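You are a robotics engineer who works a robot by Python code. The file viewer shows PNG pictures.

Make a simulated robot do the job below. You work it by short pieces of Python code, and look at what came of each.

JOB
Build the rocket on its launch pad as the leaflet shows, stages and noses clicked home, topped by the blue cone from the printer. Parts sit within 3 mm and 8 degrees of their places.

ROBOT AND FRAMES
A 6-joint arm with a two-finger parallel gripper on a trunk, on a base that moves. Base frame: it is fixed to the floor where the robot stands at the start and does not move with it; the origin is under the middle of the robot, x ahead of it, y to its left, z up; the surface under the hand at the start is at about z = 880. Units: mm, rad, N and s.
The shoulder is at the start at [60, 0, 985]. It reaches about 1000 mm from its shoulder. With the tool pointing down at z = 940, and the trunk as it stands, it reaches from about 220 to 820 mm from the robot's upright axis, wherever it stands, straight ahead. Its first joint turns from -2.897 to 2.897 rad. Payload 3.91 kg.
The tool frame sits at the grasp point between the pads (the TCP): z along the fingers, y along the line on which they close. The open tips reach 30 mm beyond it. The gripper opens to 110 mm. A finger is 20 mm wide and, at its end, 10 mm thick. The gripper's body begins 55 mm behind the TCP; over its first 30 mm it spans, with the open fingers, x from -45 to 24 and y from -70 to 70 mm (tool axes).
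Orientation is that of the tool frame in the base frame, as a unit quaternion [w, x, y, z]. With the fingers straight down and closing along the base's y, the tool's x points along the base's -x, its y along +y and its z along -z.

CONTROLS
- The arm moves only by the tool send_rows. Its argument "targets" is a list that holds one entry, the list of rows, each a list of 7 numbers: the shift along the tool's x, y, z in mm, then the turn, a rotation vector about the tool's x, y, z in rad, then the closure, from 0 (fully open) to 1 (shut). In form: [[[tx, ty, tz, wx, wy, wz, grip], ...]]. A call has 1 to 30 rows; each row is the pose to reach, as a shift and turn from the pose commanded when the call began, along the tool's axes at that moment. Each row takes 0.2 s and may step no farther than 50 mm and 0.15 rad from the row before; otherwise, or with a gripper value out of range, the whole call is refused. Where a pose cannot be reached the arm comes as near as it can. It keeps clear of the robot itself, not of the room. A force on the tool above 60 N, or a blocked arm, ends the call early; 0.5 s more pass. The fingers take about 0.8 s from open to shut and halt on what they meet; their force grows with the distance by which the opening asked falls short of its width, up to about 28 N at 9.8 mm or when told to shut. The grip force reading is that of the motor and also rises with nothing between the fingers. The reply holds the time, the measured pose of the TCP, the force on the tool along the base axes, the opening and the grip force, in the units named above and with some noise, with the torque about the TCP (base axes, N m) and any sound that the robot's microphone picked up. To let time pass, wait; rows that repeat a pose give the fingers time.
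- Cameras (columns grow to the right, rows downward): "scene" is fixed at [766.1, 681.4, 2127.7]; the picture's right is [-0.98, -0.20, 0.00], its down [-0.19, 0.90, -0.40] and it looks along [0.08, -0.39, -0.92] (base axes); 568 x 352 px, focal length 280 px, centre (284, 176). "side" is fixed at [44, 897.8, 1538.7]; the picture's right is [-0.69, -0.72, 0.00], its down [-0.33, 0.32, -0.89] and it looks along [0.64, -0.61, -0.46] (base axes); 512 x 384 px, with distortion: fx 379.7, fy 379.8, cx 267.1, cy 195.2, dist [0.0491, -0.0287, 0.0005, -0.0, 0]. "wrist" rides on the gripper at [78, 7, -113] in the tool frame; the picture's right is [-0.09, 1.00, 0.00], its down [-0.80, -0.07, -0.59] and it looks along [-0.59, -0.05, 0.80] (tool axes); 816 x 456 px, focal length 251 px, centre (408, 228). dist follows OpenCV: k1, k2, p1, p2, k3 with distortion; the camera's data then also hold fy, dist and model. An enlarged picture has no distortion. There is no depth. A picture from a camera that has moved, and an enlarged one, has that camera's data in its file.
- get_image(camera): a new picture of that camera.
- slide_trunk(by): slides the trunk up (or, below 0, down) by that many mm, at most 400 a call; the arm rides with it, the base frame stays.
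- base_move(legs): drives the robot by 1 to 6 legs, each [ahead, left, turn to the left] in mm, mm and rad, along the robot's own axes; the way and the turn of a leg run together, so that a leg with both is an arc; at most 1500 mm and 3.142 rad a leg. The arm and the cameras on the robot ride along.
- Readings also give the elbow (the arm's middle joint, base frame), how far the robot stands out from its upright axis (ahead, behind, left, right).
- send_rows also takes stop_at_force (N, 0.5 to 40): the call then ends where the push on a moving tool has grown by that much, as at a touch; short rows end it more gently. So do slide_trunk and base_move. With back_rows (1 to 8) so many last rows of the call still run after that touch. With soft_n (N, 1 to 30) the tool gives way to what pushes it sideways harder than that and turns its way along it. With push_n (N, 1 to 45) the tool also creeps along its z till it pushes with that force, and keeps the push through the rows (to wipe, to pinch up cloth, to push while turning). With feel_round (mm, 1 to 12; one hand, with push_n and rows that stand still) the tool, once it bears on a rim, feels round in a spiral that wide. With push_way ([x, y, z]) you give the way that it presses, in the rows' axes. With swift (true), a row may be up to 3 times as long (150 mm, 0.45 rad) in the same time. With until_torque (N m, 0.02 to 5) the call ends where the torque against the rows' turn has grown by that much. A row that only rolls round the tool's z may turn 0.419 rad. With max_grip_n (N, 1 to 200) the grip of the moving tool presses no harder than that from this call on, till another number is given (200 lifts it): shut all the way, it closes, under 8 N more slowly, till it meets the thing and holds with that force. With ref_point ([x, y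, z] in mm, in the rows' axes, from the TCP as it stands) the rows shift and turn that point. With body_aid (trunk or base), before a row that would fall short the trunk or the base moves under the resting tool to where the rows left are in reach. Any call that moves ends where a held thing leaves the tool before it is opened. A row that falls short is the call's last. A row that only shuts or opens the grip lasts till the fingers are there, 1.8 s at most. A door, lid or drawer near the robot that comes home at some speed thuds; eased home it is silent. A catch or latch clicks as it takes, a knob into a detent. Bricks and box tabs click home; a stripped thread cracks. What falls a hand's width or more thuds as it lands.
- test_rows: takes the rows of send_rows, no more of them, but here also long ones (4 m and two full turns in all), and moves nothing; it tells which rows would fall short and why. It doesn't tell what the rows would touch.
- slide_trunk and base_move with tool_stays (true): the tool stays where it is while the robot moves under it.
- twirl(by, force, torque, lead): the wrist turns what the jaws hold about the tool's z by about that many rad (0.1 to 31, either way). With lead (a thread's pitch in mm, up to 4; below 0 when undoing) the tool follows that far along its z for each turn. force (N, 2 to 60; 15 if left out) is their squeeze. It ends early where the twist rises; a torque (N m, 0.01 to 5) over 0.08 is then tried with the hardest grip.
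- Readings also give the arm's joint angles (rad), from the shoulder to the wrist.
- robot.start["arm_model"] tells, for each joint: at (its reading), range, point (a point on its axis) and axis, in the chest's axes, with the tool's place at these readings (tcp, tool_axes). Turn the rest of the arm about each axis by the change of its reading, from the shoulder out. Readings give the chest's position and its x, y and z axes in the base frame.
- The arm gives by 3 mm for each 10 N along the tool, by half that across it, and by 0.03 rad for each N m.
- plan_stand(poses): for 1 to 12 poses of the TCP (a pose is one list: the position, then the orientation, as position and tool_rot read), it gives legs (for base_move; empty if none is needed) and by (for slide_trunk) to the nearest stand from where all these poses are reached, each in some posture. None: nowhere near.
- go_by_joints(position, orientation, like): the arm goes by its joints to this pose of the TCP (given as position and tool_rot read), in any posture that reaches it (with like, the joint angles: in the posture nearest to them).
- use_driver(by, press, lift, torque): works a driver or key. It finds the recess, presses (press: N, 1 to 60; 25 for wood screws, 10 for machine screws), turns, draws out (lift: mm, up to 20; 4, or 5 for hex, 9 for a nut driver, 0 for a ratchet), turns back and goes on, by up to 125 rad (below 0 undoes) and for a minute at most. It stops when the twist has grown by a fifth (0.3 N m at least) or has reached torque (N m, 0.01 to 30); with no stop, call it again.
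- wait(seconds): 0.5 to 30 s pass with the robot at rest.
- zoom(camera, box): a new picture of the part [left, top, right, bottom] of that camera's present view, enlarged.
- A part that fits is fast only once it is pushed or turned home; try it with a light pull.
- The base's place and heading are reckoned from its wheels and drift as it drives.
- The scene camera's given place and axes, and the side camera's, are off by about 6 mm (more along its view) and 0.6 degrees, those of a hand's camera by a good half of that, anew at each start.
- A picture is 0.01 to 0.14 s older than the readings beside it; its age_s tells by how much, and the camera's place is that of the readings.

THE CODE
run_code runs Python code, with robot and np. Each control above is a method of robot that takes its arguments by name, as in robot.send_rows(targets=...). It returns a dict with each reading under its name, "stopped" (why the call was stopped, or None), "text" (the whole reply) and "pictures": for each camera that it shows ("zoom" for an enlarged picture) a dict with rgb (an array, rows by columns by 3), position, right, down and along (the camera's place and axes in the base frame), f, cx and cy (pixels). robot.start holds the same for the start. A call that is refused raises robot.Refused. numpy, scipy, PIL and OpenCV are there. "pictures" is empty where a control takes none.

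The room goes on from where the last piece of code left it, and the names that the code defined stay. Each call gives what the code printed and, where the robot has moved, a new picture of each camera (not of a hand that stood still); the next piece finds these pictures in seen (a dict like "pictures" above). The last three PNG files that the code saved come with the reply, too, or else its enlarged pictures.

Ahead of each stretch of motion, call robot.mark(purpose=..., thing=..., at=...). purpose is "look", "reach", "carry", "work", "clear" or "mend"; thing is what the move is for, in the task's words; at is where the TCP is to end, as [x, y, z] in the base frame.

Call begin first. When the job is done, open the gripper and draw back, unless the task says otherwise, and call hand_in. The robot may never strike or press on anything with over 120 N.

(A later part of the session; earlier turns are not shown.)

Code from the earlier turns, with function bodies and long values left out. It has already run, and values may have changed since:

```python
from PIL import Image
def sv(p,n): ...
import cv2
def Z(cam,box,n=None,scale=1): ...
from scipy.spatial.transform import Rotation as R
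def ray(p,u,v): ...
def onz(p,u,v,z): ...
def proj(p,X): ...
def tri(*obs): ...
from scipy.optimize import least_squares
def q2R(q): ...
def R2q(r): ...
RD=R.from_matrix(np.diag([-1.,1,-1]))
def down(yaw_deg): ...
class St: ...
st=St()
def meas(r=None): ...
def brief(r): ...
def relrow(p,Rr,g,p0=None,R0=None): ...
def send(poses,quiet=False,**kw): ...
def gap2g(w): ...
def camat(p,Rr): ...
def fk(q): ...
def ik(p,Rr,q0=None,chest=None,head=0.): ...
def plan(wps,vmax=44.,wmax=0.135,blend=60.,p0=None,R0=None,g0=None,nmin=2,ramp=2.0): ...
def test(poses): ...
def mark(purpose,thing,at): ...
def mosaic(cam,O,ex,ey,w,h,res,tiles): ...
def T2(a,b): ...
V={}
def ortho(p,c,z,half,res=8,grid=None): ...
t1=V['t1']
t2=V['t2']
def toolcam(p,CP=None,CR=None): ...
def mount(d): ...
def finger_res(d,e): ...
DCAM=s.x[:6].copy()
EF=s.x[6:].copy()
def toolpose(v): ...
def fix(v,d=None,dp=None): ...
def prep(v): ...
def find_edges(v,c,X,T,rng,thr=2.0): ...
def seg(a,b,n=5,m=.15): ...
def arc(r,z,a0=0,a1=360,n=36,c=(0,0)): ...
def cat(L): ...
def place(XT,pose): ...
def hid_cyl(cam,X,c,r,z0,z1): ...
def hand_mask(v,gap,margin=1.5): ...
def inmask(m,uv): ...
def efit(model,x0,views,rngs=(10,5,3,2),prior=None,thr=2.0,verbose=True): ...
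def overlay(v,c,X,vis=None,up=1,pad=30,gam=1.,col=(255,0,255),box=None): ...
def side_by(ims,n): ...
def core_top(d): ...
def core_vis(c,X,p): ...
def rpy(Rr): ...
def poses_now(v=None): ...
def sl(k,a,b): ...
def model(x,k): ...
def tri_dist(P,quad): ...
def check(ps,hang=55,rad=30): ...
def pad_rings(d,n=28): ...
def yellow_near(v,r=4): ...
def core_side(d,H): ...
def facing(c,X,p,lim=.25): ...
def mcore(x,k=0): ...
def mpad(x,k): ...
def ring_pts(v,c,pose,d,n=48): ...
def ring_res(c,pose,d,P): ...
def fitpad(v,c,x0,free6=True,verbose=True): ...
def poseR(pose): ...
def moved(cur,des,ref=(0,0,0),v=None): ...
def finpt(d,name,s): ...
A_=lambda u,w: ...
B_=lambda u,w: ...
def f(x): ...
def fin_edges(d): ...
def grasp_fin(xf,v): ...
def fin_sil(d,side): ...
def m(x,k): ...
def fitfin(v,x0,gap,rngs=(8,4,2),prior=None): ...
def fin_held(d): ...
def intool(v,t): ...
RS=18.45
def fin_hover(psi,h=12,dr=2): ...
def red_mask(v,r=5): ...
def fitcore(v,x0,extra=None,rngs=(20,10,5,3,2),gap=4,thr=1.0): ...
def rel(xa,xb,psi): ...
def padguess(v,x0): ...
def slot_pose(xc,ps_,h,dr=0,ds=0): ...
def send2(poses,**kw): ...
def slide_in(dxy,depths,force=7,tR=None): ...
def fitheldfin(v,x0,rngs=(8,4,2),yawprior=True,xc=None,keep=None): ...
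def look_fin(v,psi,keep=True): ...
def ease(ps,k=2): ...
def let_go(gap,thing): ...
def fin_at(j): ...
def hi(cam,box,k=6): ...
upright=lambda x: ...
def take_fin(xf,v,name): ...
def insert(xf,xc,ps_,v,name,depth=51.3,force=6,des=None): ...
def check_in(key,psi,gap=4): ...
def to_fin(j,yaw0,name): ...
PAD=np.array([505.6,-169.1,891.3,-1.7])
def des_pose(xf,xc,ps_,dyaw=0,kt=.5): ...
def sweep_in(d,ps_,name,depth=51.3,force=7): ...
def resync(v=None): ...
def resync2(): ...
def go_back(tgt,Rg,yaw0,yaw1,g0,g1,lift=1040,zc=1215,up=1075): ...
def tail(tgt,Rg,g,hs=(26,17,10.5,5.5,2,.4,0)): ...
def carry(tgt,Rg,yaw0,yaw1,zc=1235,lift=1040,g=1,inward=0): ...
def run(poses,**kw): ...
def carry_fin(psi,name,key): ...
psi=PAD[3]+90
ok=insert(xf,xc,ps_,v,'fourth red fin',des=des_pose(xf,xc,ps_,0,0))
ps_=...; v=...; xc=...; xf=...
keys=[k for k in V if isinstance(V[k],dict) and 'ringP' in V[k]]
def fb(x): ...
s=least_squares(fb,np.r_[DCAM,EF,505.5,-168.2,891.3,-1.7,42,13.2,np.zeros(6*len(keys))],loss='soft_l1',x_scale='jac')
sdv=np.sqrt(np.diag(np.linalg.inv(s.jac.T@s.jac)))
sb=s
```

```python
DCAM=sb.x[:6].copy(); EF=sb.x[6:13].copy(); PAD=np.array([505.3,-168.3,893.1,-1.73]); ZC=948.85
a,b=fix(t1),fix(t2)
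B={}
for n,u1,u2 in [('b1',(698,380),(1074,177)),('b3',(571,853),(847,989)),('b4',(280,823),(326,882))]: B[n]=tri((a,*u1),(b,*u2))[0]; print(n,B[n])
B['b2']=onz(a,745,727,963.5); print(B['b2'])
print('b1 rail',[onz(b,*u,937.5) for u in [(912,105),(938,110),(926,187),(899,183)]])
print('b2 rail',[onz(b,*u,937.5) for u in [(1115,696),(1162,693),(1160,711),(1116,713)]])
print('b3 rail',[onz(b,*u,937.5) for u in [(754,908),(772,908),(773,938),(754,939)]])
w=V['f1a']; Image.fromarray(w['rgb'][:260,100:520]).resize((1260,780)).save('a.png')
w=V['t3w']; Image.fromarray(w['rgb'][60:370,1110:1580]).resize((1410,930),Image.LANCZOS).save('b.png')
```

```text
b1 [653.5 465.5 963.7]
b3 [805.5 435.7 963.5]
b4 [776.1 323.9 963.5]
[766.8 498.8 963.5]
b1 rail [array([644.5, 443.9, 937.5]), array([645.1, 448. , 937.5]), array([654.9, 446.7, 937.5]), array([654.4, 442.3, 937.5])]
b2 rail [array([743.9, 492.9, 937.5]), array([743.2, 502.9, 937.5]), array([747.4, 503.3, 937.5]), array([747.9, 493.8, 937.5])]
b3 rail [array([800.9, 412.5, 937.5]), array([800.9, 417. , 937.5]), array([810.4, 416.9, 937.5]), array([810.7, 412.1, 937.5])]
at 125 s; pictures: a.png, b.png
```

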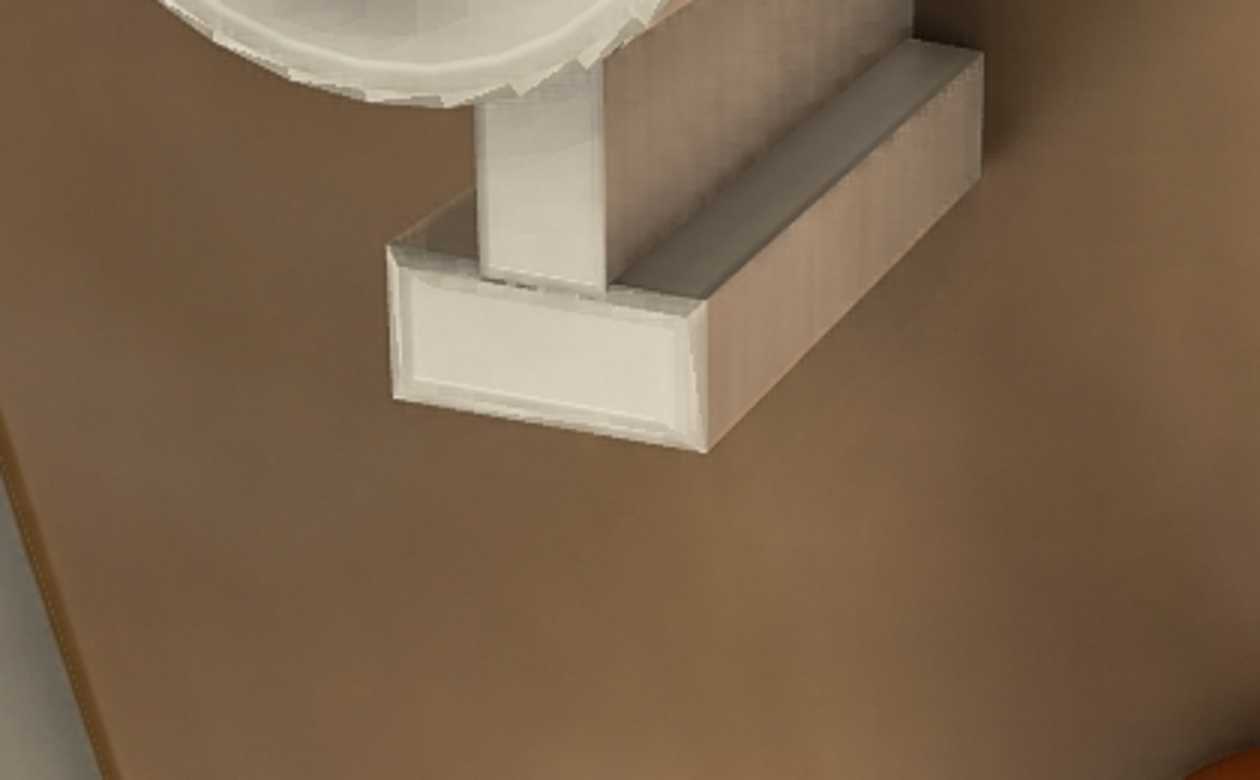

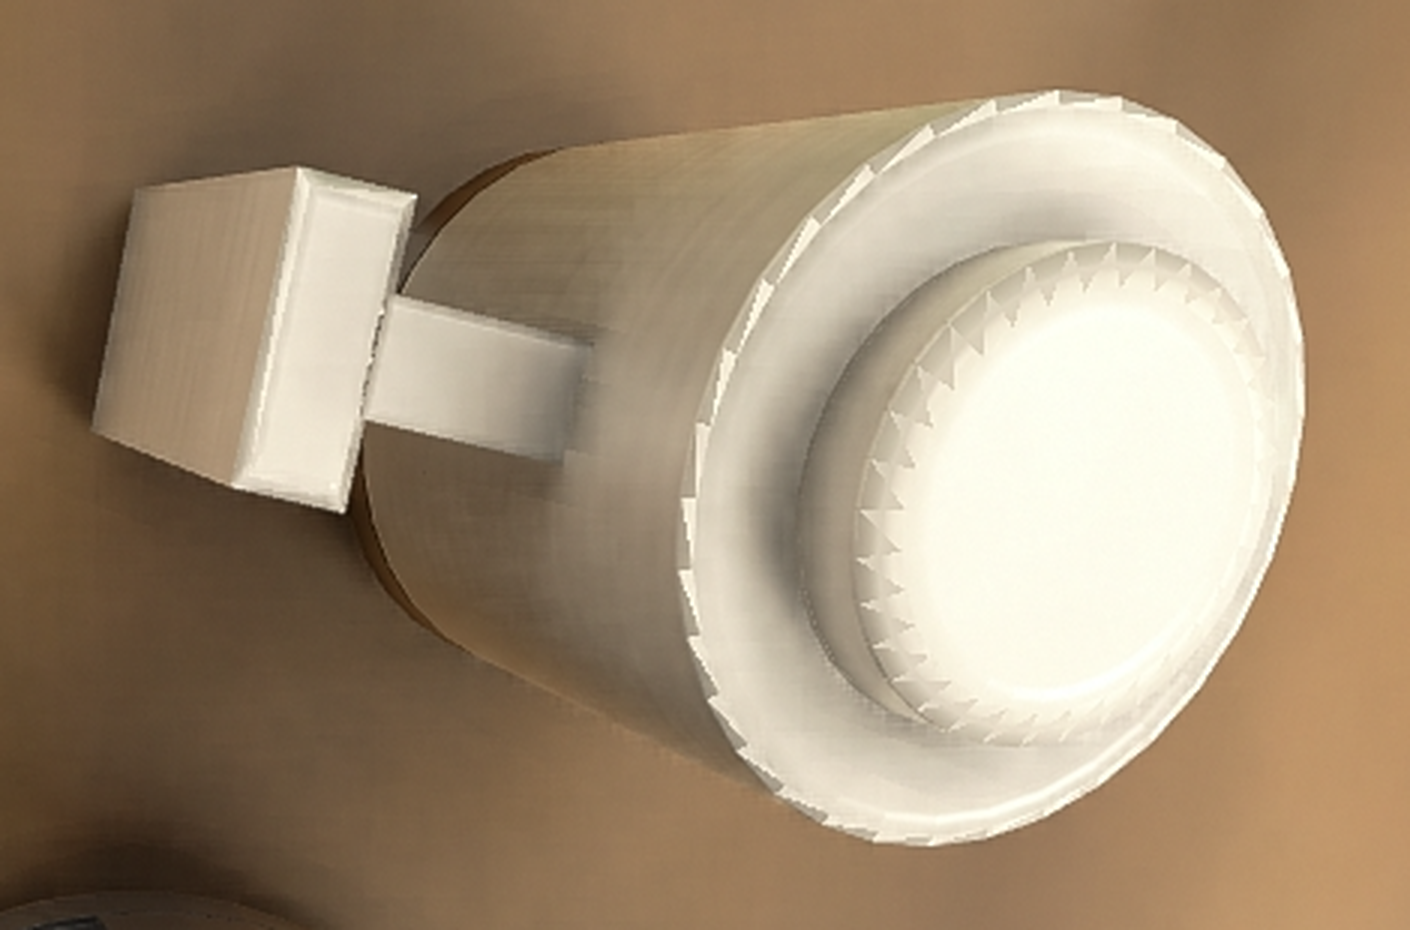

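```python
w=fix(V['f1a']); print('b4 rail',[onz(w,u/3+100,vv/3,937.5) for u,vv in [(387,246),(708,300),(707,452),(393,399)]])
def go_back(tgt,Rg,yaw0,yaw1,g0,g1,lift=1050,zc=1215,up=1095,rise=50,tl=(14,7,2.5,.5,0)):
    p=st.p; f=lambda s:down(yaw0+(yaw1-yaw0)*s)
    a=np.array([p[0]+(620-p[0])*.4,-10,zc]); b=np.array([tgt[0]+(640-tgt[0])*.7,240,zc])
    w0=[([p[0],p[1],p[2]+rise],st.R,g0)]+([([p[0],p[1],lift],f(.08),g0)] if lift>p[2]+rise+5 else [])
    if w0[-1][0][2]>zc-20: a[2]=w0[-1][0][2]
    return plan(w0+[(a,f(.38),(g0+g1)/2),(b,f(.68),g1),([tgt[0]+(b[0]-tgt[0])*.08,tgt[1]+(b[1]-tgt[1])*.08,max(up,tgt[2]+70)],f(.98),g1),(tgt+[0,0,24],Rg,g1)],blend=100,wmax=.145)+tail(tgt,Rg,g1,tl)
def reach(tgt,yaw0,yaw1,gap,name,at,**kw):
    tgt=np.array(tgt,float); ps=go_back(tgt,down(yaw1),yaw0,yaw1,st.g,gap2g(gap),**kw); o=check(ps,hang=30,rad=20)
    assert o[:,0].max()<1 and o[:,1].min()>20 and o[:,3].max()<.3
    mark('reach',name,at); r=run(ps); poses_now(); return r
let_go(22,'fourth red fin'); resync2()
reach([653.5,465.5,1003],psi,80.5,38,'first booster',[653.5,465.5,949])
v=V['b1a']=hi('wrist',[345,80,481,230],6); sv(v,'a.png')
```

```text
b4 rail [array([793. , 314.1, 937.5]), array([795.7, 323.8, 937.5]), array([800.1, 322.5, 937.5]), array([797.4, 312.8, 937.5])]
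t 126.0 p [ 506.7 -124.4  939.8] rpy [0.0, 0.0, 87.89] F [-0.4, -0.4, 0.3] T [0.0, -0.03, 0.0] gap 22.0 gf 0.1 | stop: None ['mean force: [0.01, 0.04, 0.37]', "joints allow a turn about the tool's z of: [5.236, -0.698]"]
rows 27 ikerr 0.0 hand-leaflet 40 arm-leaflet 123 maxdq 0.08 q4min 0.89 q6max 1.54 q7 -2.33..-1.15
t 132.5 p [ 654.5  464.3 1006.2] rpy [0.15, 0.18, 80.35] F [0.7, -0.8, 1.1] T [-0.01, 0.0, 0.01] gap 38.1 gf 0.2 | stop: None ["joints allow a turn about the tool's z of: [4.014, -1.745]"]
cmd [653.5, 465.5, 1003.0] [0.0, 0.0, 80.5] | cam [656.27, 464.8, 1005.93] [0.09, -0.1, 80.3] | tcp [ 654.5  464.3 1006.2] [0.15, 0.18, 80.35] | fk [ 653.9  465.7 1005.8] [0.18, 0.0, 80.29]
at 133 s; pictures: scene, wrist, side, a.png
```

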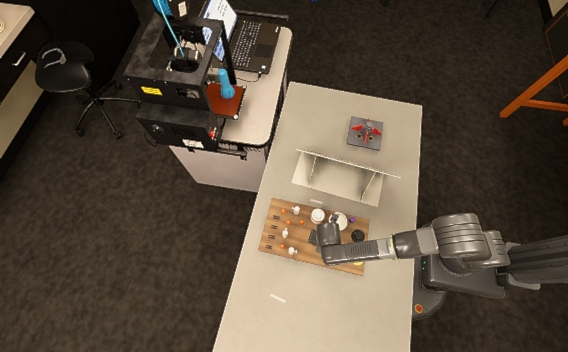

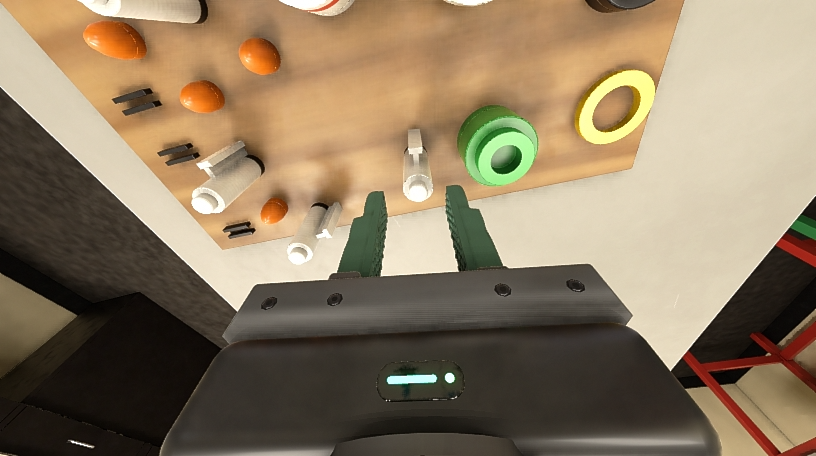

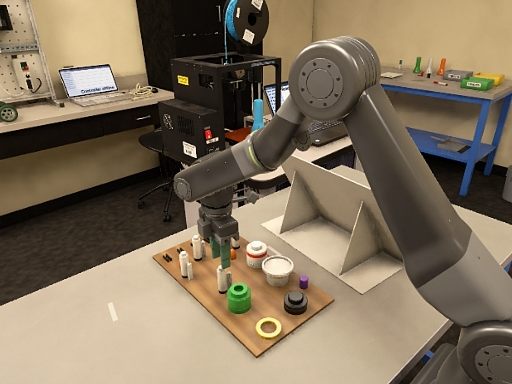

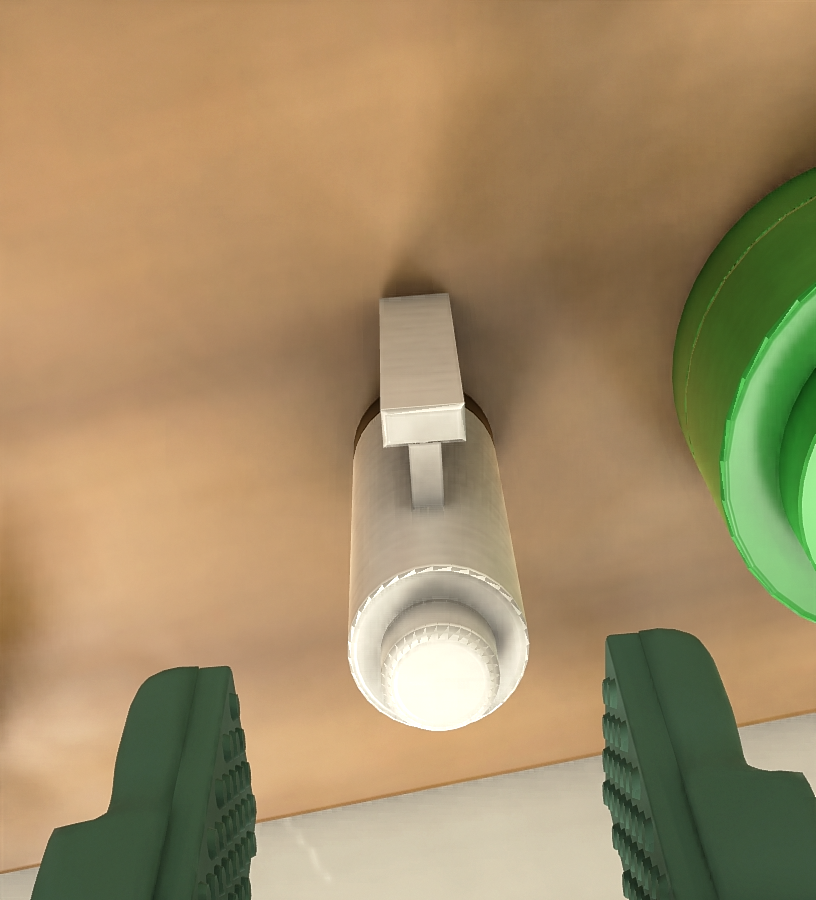

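```python
def cyl_sil(r,z0,z1,cl,c=(0,0),n=12):
    d=np.array([cl[0]-c[0],cl[1]-c[1]]); D=np.linalg.norm(d); a0=np.arctan2(d[1],d[0]); da=np.arccos(min(r/D,.999))
    return cat([seg([c[0]+r*np.cos(a),c[1]+r*np.sin(a),z0],[c[0]+r*np.cos(a),c[1]+r*np.sin(a),z1],n,.05) for a in (a0+da,a0-da)])
def hid_solid(cl,X,solids,eps=.35):
    h=np.zeros(len(X),bool)
    for cx_,cy_,r,z0,z1 in solids:
        # exact ray / cylinder test on a slightly shrunk solid
        d=cl-X; t0=np.clip((z0+eps-X[:,2])/d[:,2],0,1); t1=np.clip((z1-eps-X[:,2])/d[:,2],0,1)
        o=X[:,:2]-[cx_,cy_]; t=np.clip(-(o*d[:,:2]).sum(1)/(d[:,:2]**2).sum(1),t0,t1)
        h|=(t1>t0)&(np.linalg.norm(o+t[:,None]*d[:,:2],axis=1)<r-eps)
    return h
def hid_box(cl,X,lo,hi_,eps=.15):
    d=cl-X; a=(np.array(lo)+eps-X)/d; b=(np.array(hi_)-eps-X)/d
    return np.minimum(np.maximum(a,b).min(1),1)>np.maximum(np.minimum(a,b).max(1),0)
def local_cam(c,pose): return poseR(pose).inv().apply(np.array(c['position'])-np.array(pose[:3]))
def boo_edges(d,c,pose):
    w,dp,Hr,zb,xc,Rb,Hb,rp,Hp,zk=d; cl=local_cam(c,pose); l=[]
    for s in(-1,1): l+=[seg([0,s*w/2,zb],[0,s*w/2,Hr],18,.04),seg([0,s*w/2,Hr],[dp,s*w/2,Hr],4,.2),seg([dp,s*w/2,Hr],[dp,s*2.2,Hr],4,.25),seg([dp+1,s*1.95,Hr],[xc-Rb-1,s*1.95,Hr],4,.1)]
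    l+=[seg([0,-w/2,zb],[0,w/2,zb],12,.1),cyl_sil(Rb,zk+2,Hb-2,cl,(xc,0),20),arc(Rb,Hb,n=48,c=(xc,0)),arc(Rb,zk,n=48,c=(xc,0)),arc(Rb,0,n=48,c=(xc,0)),arc(rp,Hp,n=32,c=(xc,0))]
    X,T=cat(l)
    vis=~(hid_solid(cl,X,[(xc,0,Rb,-1,Hb+.3),(xc,0,rp,Hb,Hp+.3)],.12)|hid_box(cl,X,[0,-w/2,zb],[dp,w/2,Hr])|hid_box(cl,X,[dp,-2,0],[xc,2,Hr]))
    # chamfered rims: use their far (silhouette) half only
    rim=(X[:,2]>Hb-.01); n=X[:,:2]-[xc,0]; far=((cl[:2]-X[:,:2])*n).sum(1)<0
    vis&=~rim|far
    X,T=place((X,T),pose); return X,T,vis
def boo_pose(top,psi,z=886.5): return np.r_[top[0]-23.55*np.cos(np.radians(psi)),top[1]-23.55*np.sin(np.radians(psi)),z,psi,0,0]
v=V['b1a']; c=fix(v); w=V['t3w']; c2=fix(w)
o1=[((0,-5.1,1),(380,298)),((0,5.1,1),(449,293)),((0,-5.1,50),(381,409)),((0,5.1,50),(464,402)),((4.7,-5.1,50),(384,447)),((4.7,5.1,50),(466,441))]
o2=[((0,5.1,1),(137/3+1110,188/3+60)),((0,-5.1,1),(93/3+1110,428/3+60)),((0,5.1,50),(299/3+1110,166/3+60)),((0,-5.1,50),(231/3+1110,486/3+60)),((4.7,5.1,50),(417/3+1110,194/3+60)),((4.7,-5.1,50),(344/3+1110,513/3+60))]
def pnp(c,o,x0):
    A=np.array([a for a,b in o],float);Bq=np.array([b for a,b in o],float)
    s=least_squares(lambda x:np.r_[(proj(c,place((A,A),x)[0])-Bq).ravel(),x[4:]/.05],x0); print(s.x,np.round(np.sqrt(np.mean(s.fun**2)),2)); return s.x
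pa_=pnp(c,o1,boo_pose(B['b1'],80)); pb_=pnp(c2,o2,boo_pose(B['b1'],80))
BOO=np.array([10.2,4.7,50,1,23.55,11,68,7,76,6.])
ims=[]
for vv,cc,pp,up in [(v,c,pa_,2),(w,c2,pb_,2)]:
    X,T,vis=boo_edges(BOO,cc,pp); ims.append(overlay(vv,cc,X,vis,up=up,pad=40))
side_by(ims,'a.png')
```

```text
[650.  444.6 883.7  79.5   0.    0. ] 0.41
[648.6 442.6 885.5  79.5   0.    0. ] 0.52
at 133 s; pictures: a.png
```

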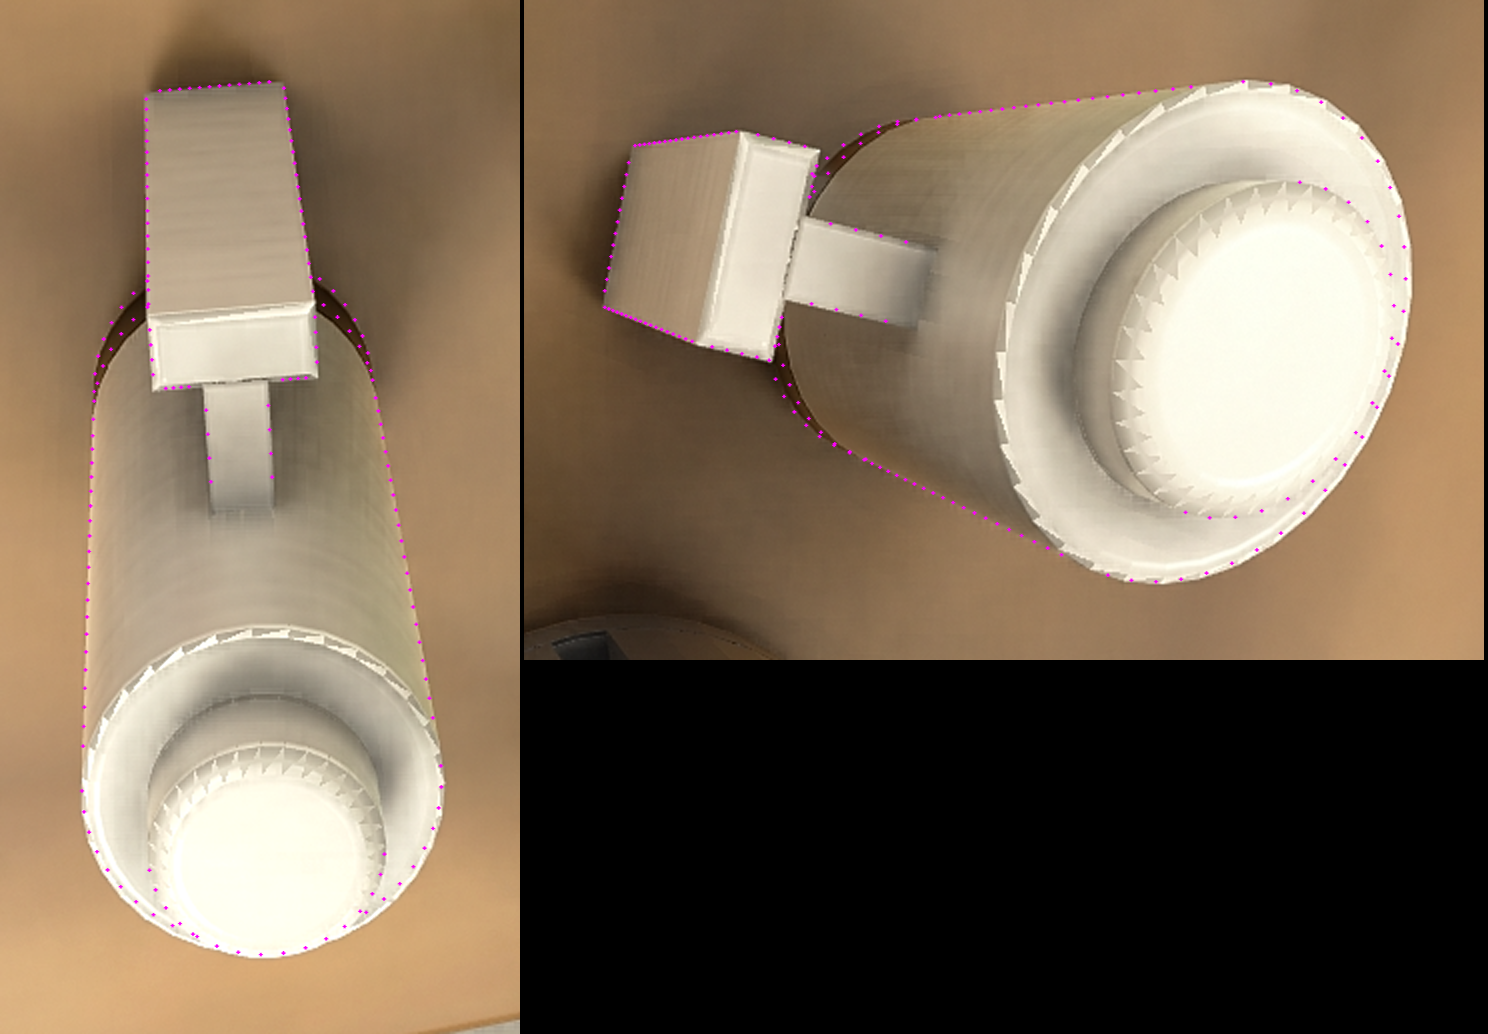

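```python
V['b1s']=hi('wrist',[180,130,350,272],6); V['b1g']=hi('wrist',[445,55,670,200],6)
vs=[V['b1a'],V['t3w'],V['b1s'],V['b1s']]; cs=[fix(q) for q in vs]
def fitboo(v,x0,rngs=(8,4,2),prior=None,extra=None,verbose=True,thr=1.5):
    c=fix(v)
    def m(x,k):
        X,T,vis=boo_edges(BOO,c,x)
        if extra is not None: vis&=extra(c,X)
        return c,X,T,vis
    x=efit(m,x0,[v],rngs=rngs,prior=prior,verbose=verbose,thr=thr); fitboo.X=m(x,0)[1][m(x,0)[3]]; return x
BOO=np.array([10.2,4.7,50,1,23.55,11,69,7,76.5,8.])
p3=fitboo(vs[2],boo_pose(B['b3']+[1.3,1.5,0],89,885),rngs=(20,10,5),prior=upright); p2=fitboo(vs[3],boo_pose(B['b2']+[1.3,1.5,0],3,885),rngs=(20,10,5),prior=upright)
def m(x,k): return (cs[k],*boo_edges(x[:10],cs[k],x[10+6*k:16+6*k]))
x=efit(m,np.r_[BOO,pa_,pb_,p3,p2],vs,rngs=(6,4,3,2),prior=lambda x:np.r_[(x[0]-10.2)/.02,(x[5]-11)/.02,np.concatenate([x[14+6*k:16+6*k]/.08 for k in range(4)])],thr=1.5)
side_by([overlay(vs[k],cs[k],m(x,k)[1],m(x,k)[3],up=1.5,pad=15) for k in (0,2,3)],'a.png')
```

```text
x [807.95, 413.01, 886.38, 89.22, 0.05, -0.23] 
 sd [0.21, 0.05, 0.23, 0.18, 0.04, 0.07] n [155] rms 0.98
x [746.95, 501.8, 882.87, 2.85, 0.02, -0.05] 
 sd [0.14, 0.15, 0.24, 0.13, 0.05, 0.06] n [153] rms 0.74
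x [10.2, 4.73, 49.01, 0.8, 23.71, 11.0, 67.03, 6.96, 74.3, 7.38, 649.97, 443.86, 886.85, 79.61, 0.03, -0.02, 648.67, 442.4, 887.22, 79.68, 0.05, 0.01, 807.99, 412.98, 886.79, 89.14, 0.01, 0.01, 745.13, 499.95, 886.64, 3.57, -0.01, 0.02] 
 sd [0.02, 0.04, 0.16, 0.17, 0.06, 0.02, 0.18, 0.04, 0.21, 0.08, 0.03, 0.12, 0.44, 0.07, 0.06, 0.03, 0.02, 0.05, 0.37, 0.06, 0.05, 0.03, 0.34, 0.06, 0.47, 0.19, 0.04, 0.07, 0.24, 0.26, 0.5, 0.16, 0.06, 0.06] n [172, 185, 149, 144] rms 0.36
at 133 s; pictures: a.png
```

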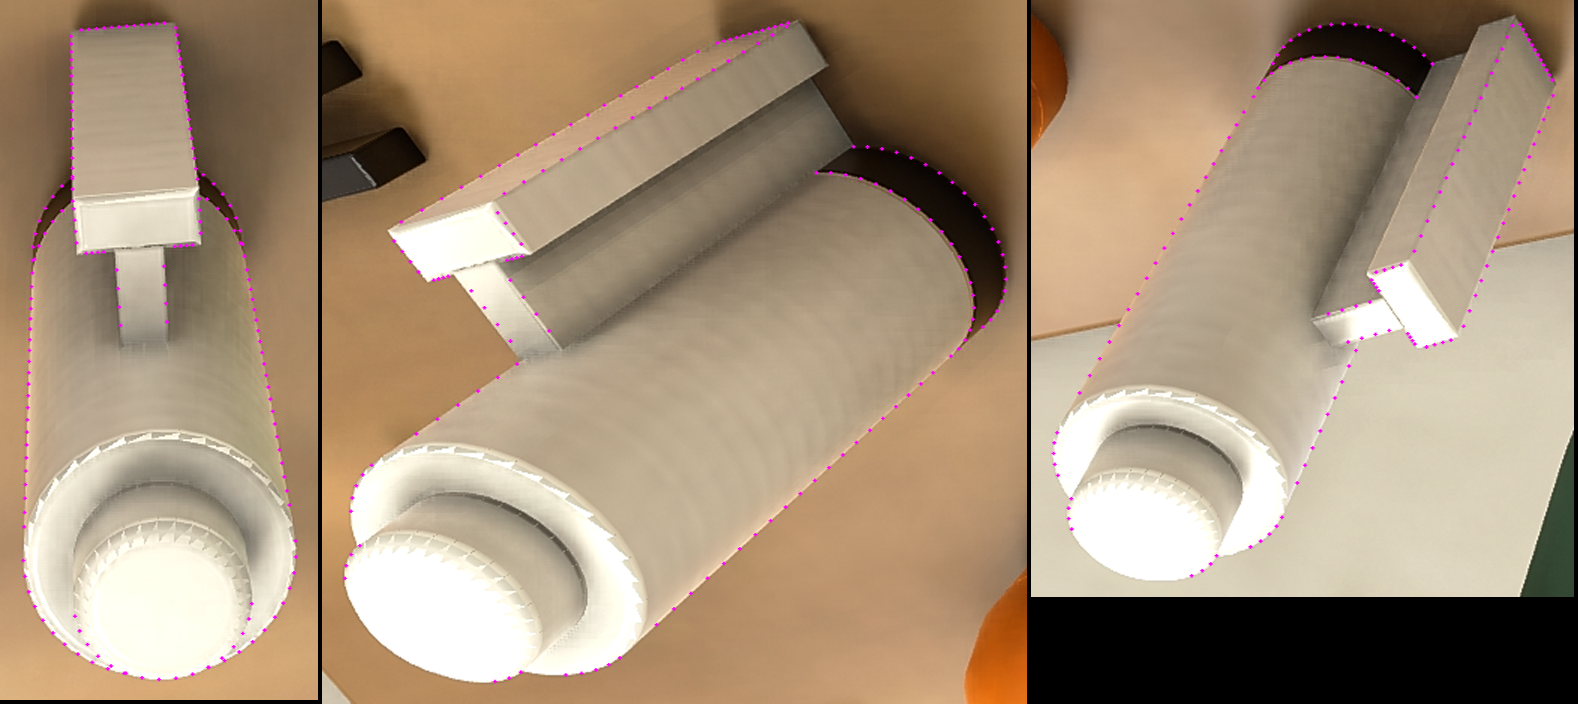

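```python
BOO=x[:10].copy(); xb=x[10:16].copy(); POS={'b3':x[22:28].copy(),'b2':x[28:34].copy()}
def boo_c(x): return np.array(x[:3])+poseR(x).apply([BOO[4],0,0])
def fitheldboo(v,x0,gap=22,xc=None,keep=None,rngs=(10,5,3,2)):
    p,Rt=toolpose(v); cp=mount(DCAM)[0]
    def extra(c,X):
        Xl=Rt.inv().apply(X-p); vis=~(hid_box(cp,Xl,[-10.5,gap/2-1,-55],[10.5,gap/2+19,30.5],0)|hid_box(cp,Xl,[-10.5,-gap/2-19,-55],[10.5,-gap/2+1,30.5],0)|hid_box(cp,Xl,[-45,-70,-90],[24,70,-54],0))
        if xc is not None: vis&=~(hid_cyl(c,X,xc,18.6,xc[2],xc[2]+8)|hid_cyl(c,X,xc,14.8,xc[2]+8,xc[2]+21))&(X[:,2]>xc[2]+.3)
        return vis
    pr=None if keep is None else (lambda x:np.r_[(Rt.inv().apply(x[:3]-p)-keep[0])/.3,(keep[1].inv()*Rt.inv()*poseR(x)).as_rotvec(degrees=True)/.3])
    x=fitboo(v,x0,rngs=rngs,prior=pr,extra=extra); st.held=(Rt.inv().apply(x[:3]-p),Rt.inv()*poseR(x))
    print('booster in tool',np.round(st.held[0],2).tolist(),'centre',np.round(Rt.inv().apply(boo_c(x)-p),2).tolist(),np.round((st.held[1]*RD).as_rotvec(degrees=True),2).tolist()); return x
def take_boo(xb,v,name,off=0):
    resync(v); Rg=down(xb[3]+off); tgt=boo_c(xb)+[0,0,62]
    ps=plan([(tgt+[0,0,44],Rg,gap2g(34)),(tgt,Rg,gap2g(34))],vmax=10,ramp=1.5,blend=14)
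    mark('reach',name,tgt); r=send2(ps,stop_at_force=5)
    if r['stopped']: return None
    w=hi('wrist',[350,130,482,270],6); x=fitheldboo(w,xb,34,rngs=(20,10,5,3,2)); p,Rt=toolpose(w); cc=Rt.inv().apply(boo_c(x)-p)
    if np.hypot(cc[0],cc[1])>2.5: sv(w,'b.png'); return None
    r=send([(st.p,st.R,1.0)]); poses_now()
    w=hi('wrist',[350,130,482,270],6); t=st.held[0]-[0,cc[1],0]; x=fitheldboo(w,intool(w,(t,st.held[1])))
    side_by([overlay(w,fix(w),fitboo.X,up=1.5,pad=80)],'b.png'); return w
w=take_boo(xb,v,'first booster')
```

```text
t 135.3 p [652.5 466.6 946.8] rpy [0.09, -0.07, 79.77] F [0.4, 0.0, -0.4] T [-0.02, -0.02, -0.01] gap 34.3 gf 0.0 | stop: None ["joints allow a turn about the tool's z of: [4.014, -1.745]"]
x [649.2, 443.38, 886.81, 79.58, 0.24, -0.0] 
 sd [0.03, 0.05, 0.12, 0.06, 0.06, 0.03] n [152] rms 0.41
booster in tool [23.63, -0.41, 61.04] centre [-0.08, -0.52, 61.0] [-0.09, -0.09, 0.25]
t 135.8 p [652.5 466.9 947.1] rpy [0.0, 0.0, 79.29] F [-0.9, -0.6, 1.0] T [0.01, 0.0, 0.01] gap 20.8 gf 28.1 | stop: None ['mean force: [-0.04, 0.14, 0.07]', "joints allow a turn about the tool's z of: [4.014, -1.745]"]
cmd [654.24, 467.18, 948.87] [0.0, 0.0, 79.61] | cam [652.2, 466.96, 947.47] [-0.08, -0.04, 79.29] | tcp [652.5 466.9 947.1] [0.0, 0.0, 79.29] | fk [651.8 467.8 948. ] [-0.02, 0.02, 79.32]
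x [647.81, 443.37, 886.48, 79.61, 0.3, -0.07] 
 sd [0.03, 0.06, 0.14, 0.07, 0.07, 0.04] n [115] rms 0.32
booster in tool [24.04, 0.01, 60.97] centre [0.33, 0.14, 60.86] [-0.07, -0.26, -0.32]
at 136 s; pictures: scene, wrist, side, b.png
```

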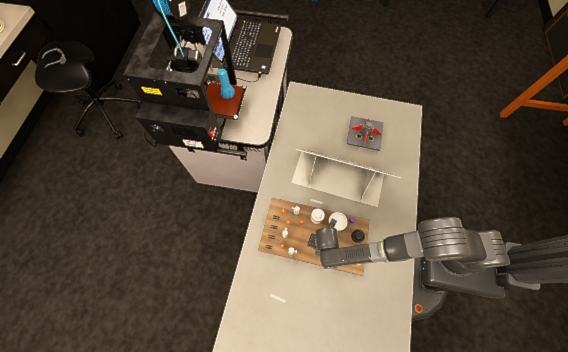

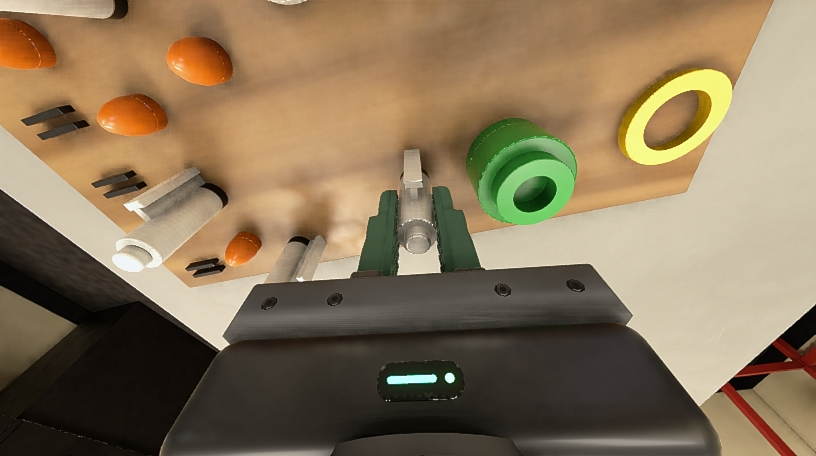

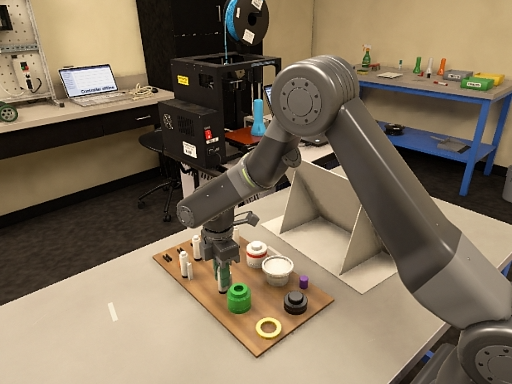

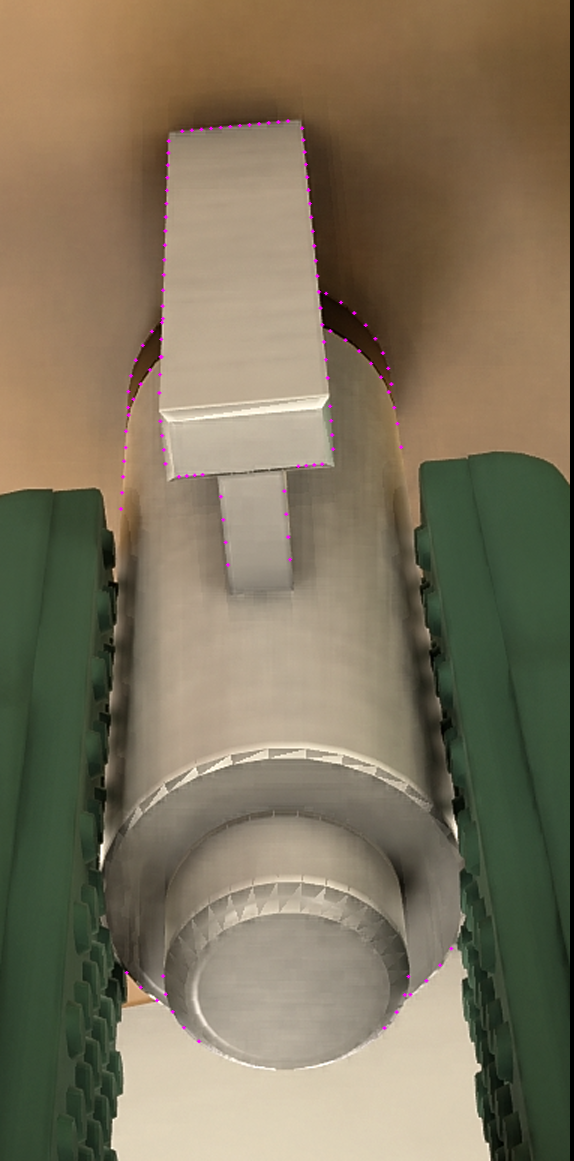

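```python
def boo_hover(psi,h=10,dr=2.5):
    Rg=down(psi)*RD*st.held[1].inv() if False else R.from_euler('z',psi,degrees=True)*st.held[1].inv()
    yaw=(Rg*RD.inv()).as_euler('xyz',degrees=True)[2]; yaw=psi+((yaw-psi+180)%360-180); Rg=down(yaw)
    d=np.array([np.cos(np.radians(psi)),np.sin(np.radians(psi)),0])
    return np.array([PAD[0],PAD[1],ZC+h])+d*(RS+dr)-Rg.apply(st.held[0]),Rg,yaw
def white_mask(v,xs):
    """covers boosters that stand in the core"""
    c=fix(v); m=np.zeros(v['rgb'].shape[:2],np.uint8)
    for x in xs:
        for P in [np.vstack([arc(12.2,z,n=16,c=(BOO[4],0))[0] for z in (0,76)]),np.array([[a,b,z] for a in(-.4,5.2) for b in(-5.6,5.6) for z in (49,50.5)]),np.array([[a,b,z] for a in(5,14) for b in(-2.4,2.4) for z in (49,50.5)])]:
            cv2.fillConvexPoly(m,cv2.convexHull(proj(c,place((P,P),x)[0]).astype(np.int32)),1)
    return m>0
BOOST=[]
def look_boo(v,psi,keep=False):
    c=fix(v); xp=fitpad(v,c,padguess(v,PAD))
    wm=white_mask(v,[slot_pose(xp+[0,0,55.7,0],a,-51) for a in BOOST]+[intool(v,st.held)])
    xc=fitcore(v,xp+[0,0,55.7,0],rngs=(10,5,3,2),extra=wm,gap=22); xf=fitheldboo(v,intool(v,st.held),xc=xc,keep=st.held if keep else None)
    ps_=xc[3]+round((psi-xc[3])/45)*45; d=rel(xf,xc,ps_); tl=R.from_euler('z',ps_,degrees=True).inv().apply([xf[4],xf[5],0])
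    print('booster in slot: radial %.2f side %.2f height %.2f yaw %.2f tilt %.2f %.2f | core-pad'%(d[0]-RS,d[1],d[2],(xf[3]-ps_+180)%360-180,tl[0],tl[1]),np.round(rel(xc,xp,ps_),2).tolist())
    side_by([overlay(v,c,np.vstack([fitcore.X,fitboo.X]),up=1.2,gam=.8)],'a.png'); look_boo.d=(d[0]-RS,d[1],d[2])
    return xc,xf,ps_
def carry_boo(psi,yaw0,name,key):
    resync2(); tgt,Rg,yaw=boo_hover(psi); ps=carry(tgt,Rg,yaw0,yaw,zc=1245,lift=1060); o=check(ps,hang=62,rad=25); print(tgt,yaw)
    assert o[:,0].max()<1 and o[:,1].min()>20 and o[:,3].max()<.3
    mark('carry',name,tgt-[0,0,61]); r=run(ps); poses_now(); st.yaw=yaw
    v=V[key]=hi('wrist',[335,35,485,270],6); return (v,*look_boo(v,psi))
psi=PAD[3]+45
v,xc,xf,ps_=carry_boo(psi,79.6,'first booster','b1e')
```

```text
rows 30 ikerr 0.0 hand-leaflet 38 arm-leaflet 136 maxdq 0.09 q4min 0.69 q6max 1.60 q7 -1.52..-1.13
[ 538.2 -137.6 1019.8] 42.94900592826968
t 142.5 p [ 536.3 -137.5 1018.8] rpy [0.11, -0.04, 43.07] F [0.0, -0.3, 0.1] T [0.03, 0.0, 0.0] gap 20.8 gf 28.0 | stop: None ["joints allow a turn about the tool's z of: [4.538, -1.396]"]
cmd [538.16, -137.57, 1019.82] [0.0, 0.0, 42.95] | cam [536.88, -137.71, 1018.96] [0.07, -0.2, 43.03] | tcp [ 536.3 -137.5 1018.8] [0.11, -0.04, 43.07] | fk [ 536.9 -137.7 1020.1] [0.07, -0.12, 43.02]
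pad [505.81, -167.62, 892.97, -1.68] sd [0.01, 0.01, 0.04, 0.01] n [ 8 37 26 36] rms 0.21
x [505.72, -167.33, 948.63, -2.34] 
 sd [0.02, 0.02, 0.1, 0.04] n [112] rms 0.23
x [519.35, -153.97, 958.1, 43.37, 0.42, -0.27] 
 sd [0.05, 0.05, 0.15, 0.07, 0.05, 0.06] n [115] rms 0.4
booster in tool [24.12, 0.01, 60.78] centre [0.41, 0.15, 60.66] [-0.05, -0.28, -0.35]
booster in slot: radial 0.63 side 0.60 height 9.48 yaw 0.72 tilt 0.12 -0.48 | core-pad [0.13, 0.28, 55.65]
at 143 s; pictures: scene, wrist, side, a.png
```

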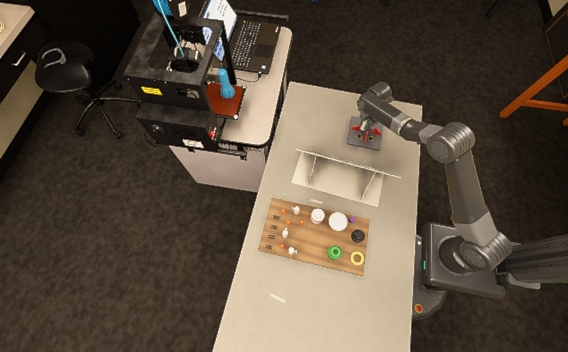

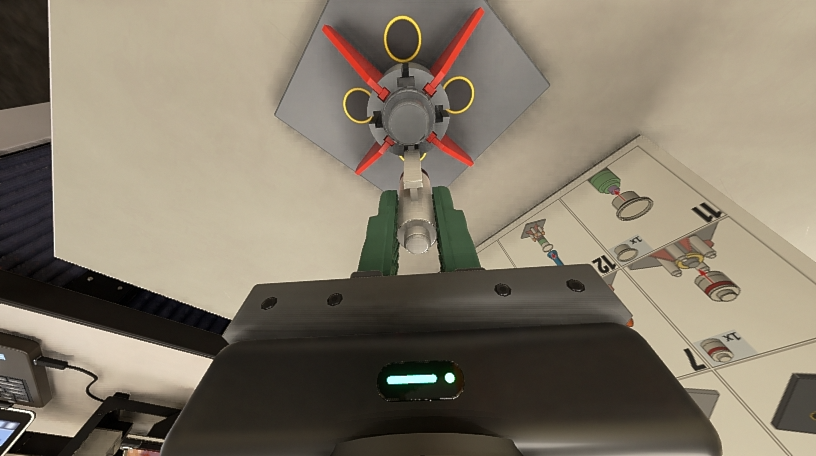

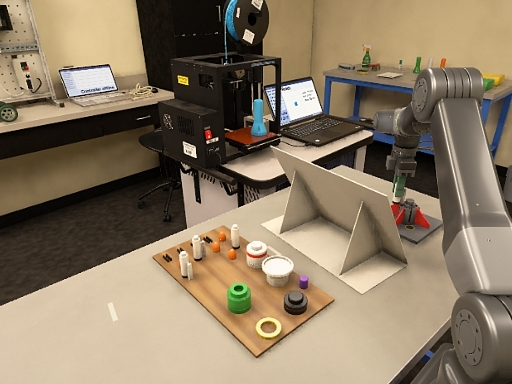

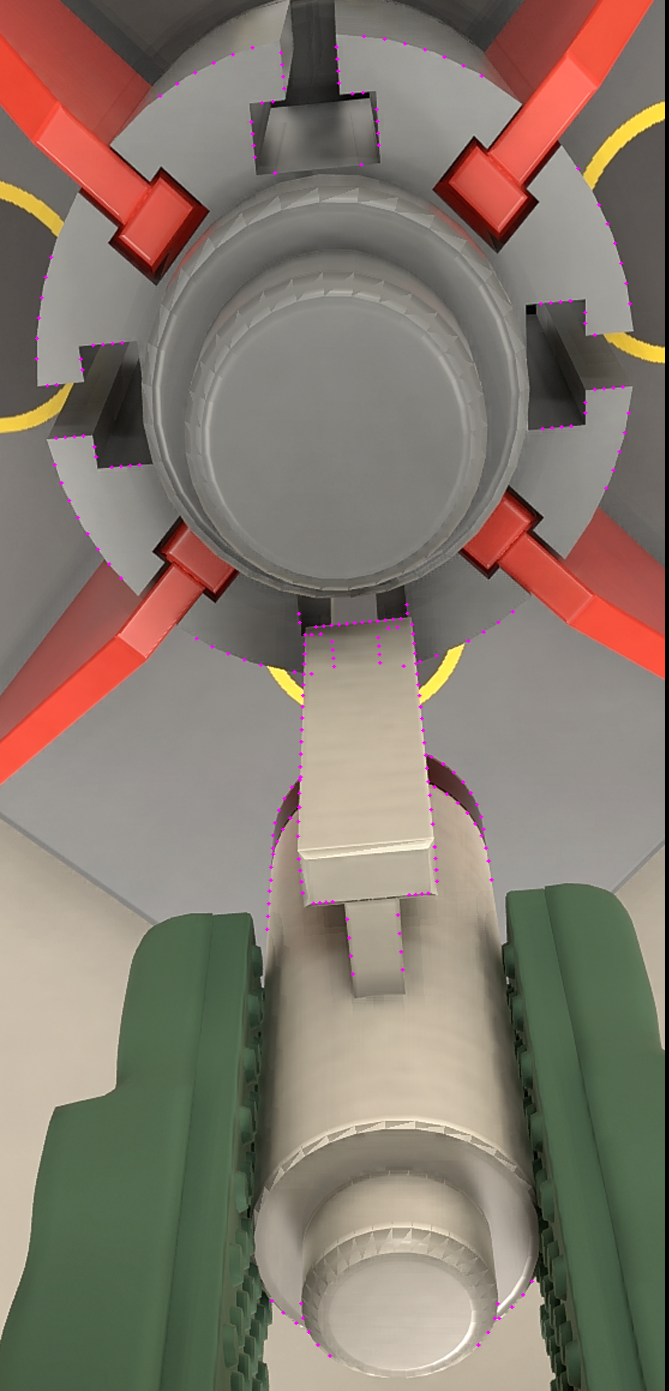

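```python
def white_mask(v,xs):
    c=fix(v); m=np.zeros(v['rgb'].shape[:2],np.uint8)
    for x in xs:
        z0=0 if x[2]>940 else 49
        for P in [np.vstack([arc(12.2,z,n=16,c=(BOO[4],0))[0] for z in (z0,76)]),np.array([[a,b,z] for a in(-.4,5.2) for b in(-5.6,5.6) for z in (z0,50.5)]),np.array([[a,b,z] for a in(5,14) for b in(-2.4,2.4) for z in (z0,50.5)])]:
            cv2.fillConvexPoly(m,cv2.convexHull(proj(c,place((P,P),x)[0]).astype(np.int32)),1)
    return m>0
def check_boo(key,psi):
    v=V[key]=hi('wrist',[315,55,510,265],6); xp=fitpad(v,fix(v),padguess(v,PAD)); wm=white_mask(v,[slot_pose(xp+[0,0,55.7,0],a,-51) for a in BOOST]+[intool(v,st.held)])
    xc=fitcore(v,xp+[0,0,55.7,0],rngs=(12,6,3,2),extra=wm,gap=22); xf=intool(v,st.held)
    ps_=xc[3]+round((psi-xc[3])/45)*45; d=rel(xf,xc,ps_); print('radial %.2f side %.2f height %.2f'%(d[0]-RS,d[1],d[2])); sv(v,'a.png'); return v,xc,d
ok=insert(xf,xc,ps_,v,'first booster',des=des_pose(xf,xc,ps_,.6,0))
if ok: v,xc,d=check_boo('b1h',psi)
else: v=V['b1f']=hi('wrist',[335,35,485,270],6); xc,xf,ps_=look_boo(v,psi,True)
```

```text
t 147.3 p [ 537.6 -137.1  958.9] rpy [-0.02, 0.26, 42.92] F [-1.7, -3.2, 0.9] T [-0.1, 0.04, 0.02] gap 20.8 gf 27.8 | stop: stopped in row 21: the force on the tool changed by as much as was asked; the commanded pose now lies on the row's line, as far along as the tool got ["joints allow a turn about the tool's z of: [4.363, -1.396]", "stopped in row 21: the force on the tool changed by as much as was asked; the commanded pose now lies on the row's line, as far along as the tool got"]
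went down 59.9 of 60.8
pad [506.01, -168.35, 893.91, -1.8] sd [0.01, 0.01, 0.03, 0.01] n [ 0 28  8 24] rms 0.19
x [506.56, -167.84, 949.69, -1.73] 
 sd [0.02, 0.01, 0.06, 0.03] n [118] rms 0.31
radial 0.01 side 0.41 height -50.24
at 147 s; pictures: scene, wrist, side, a.png
```

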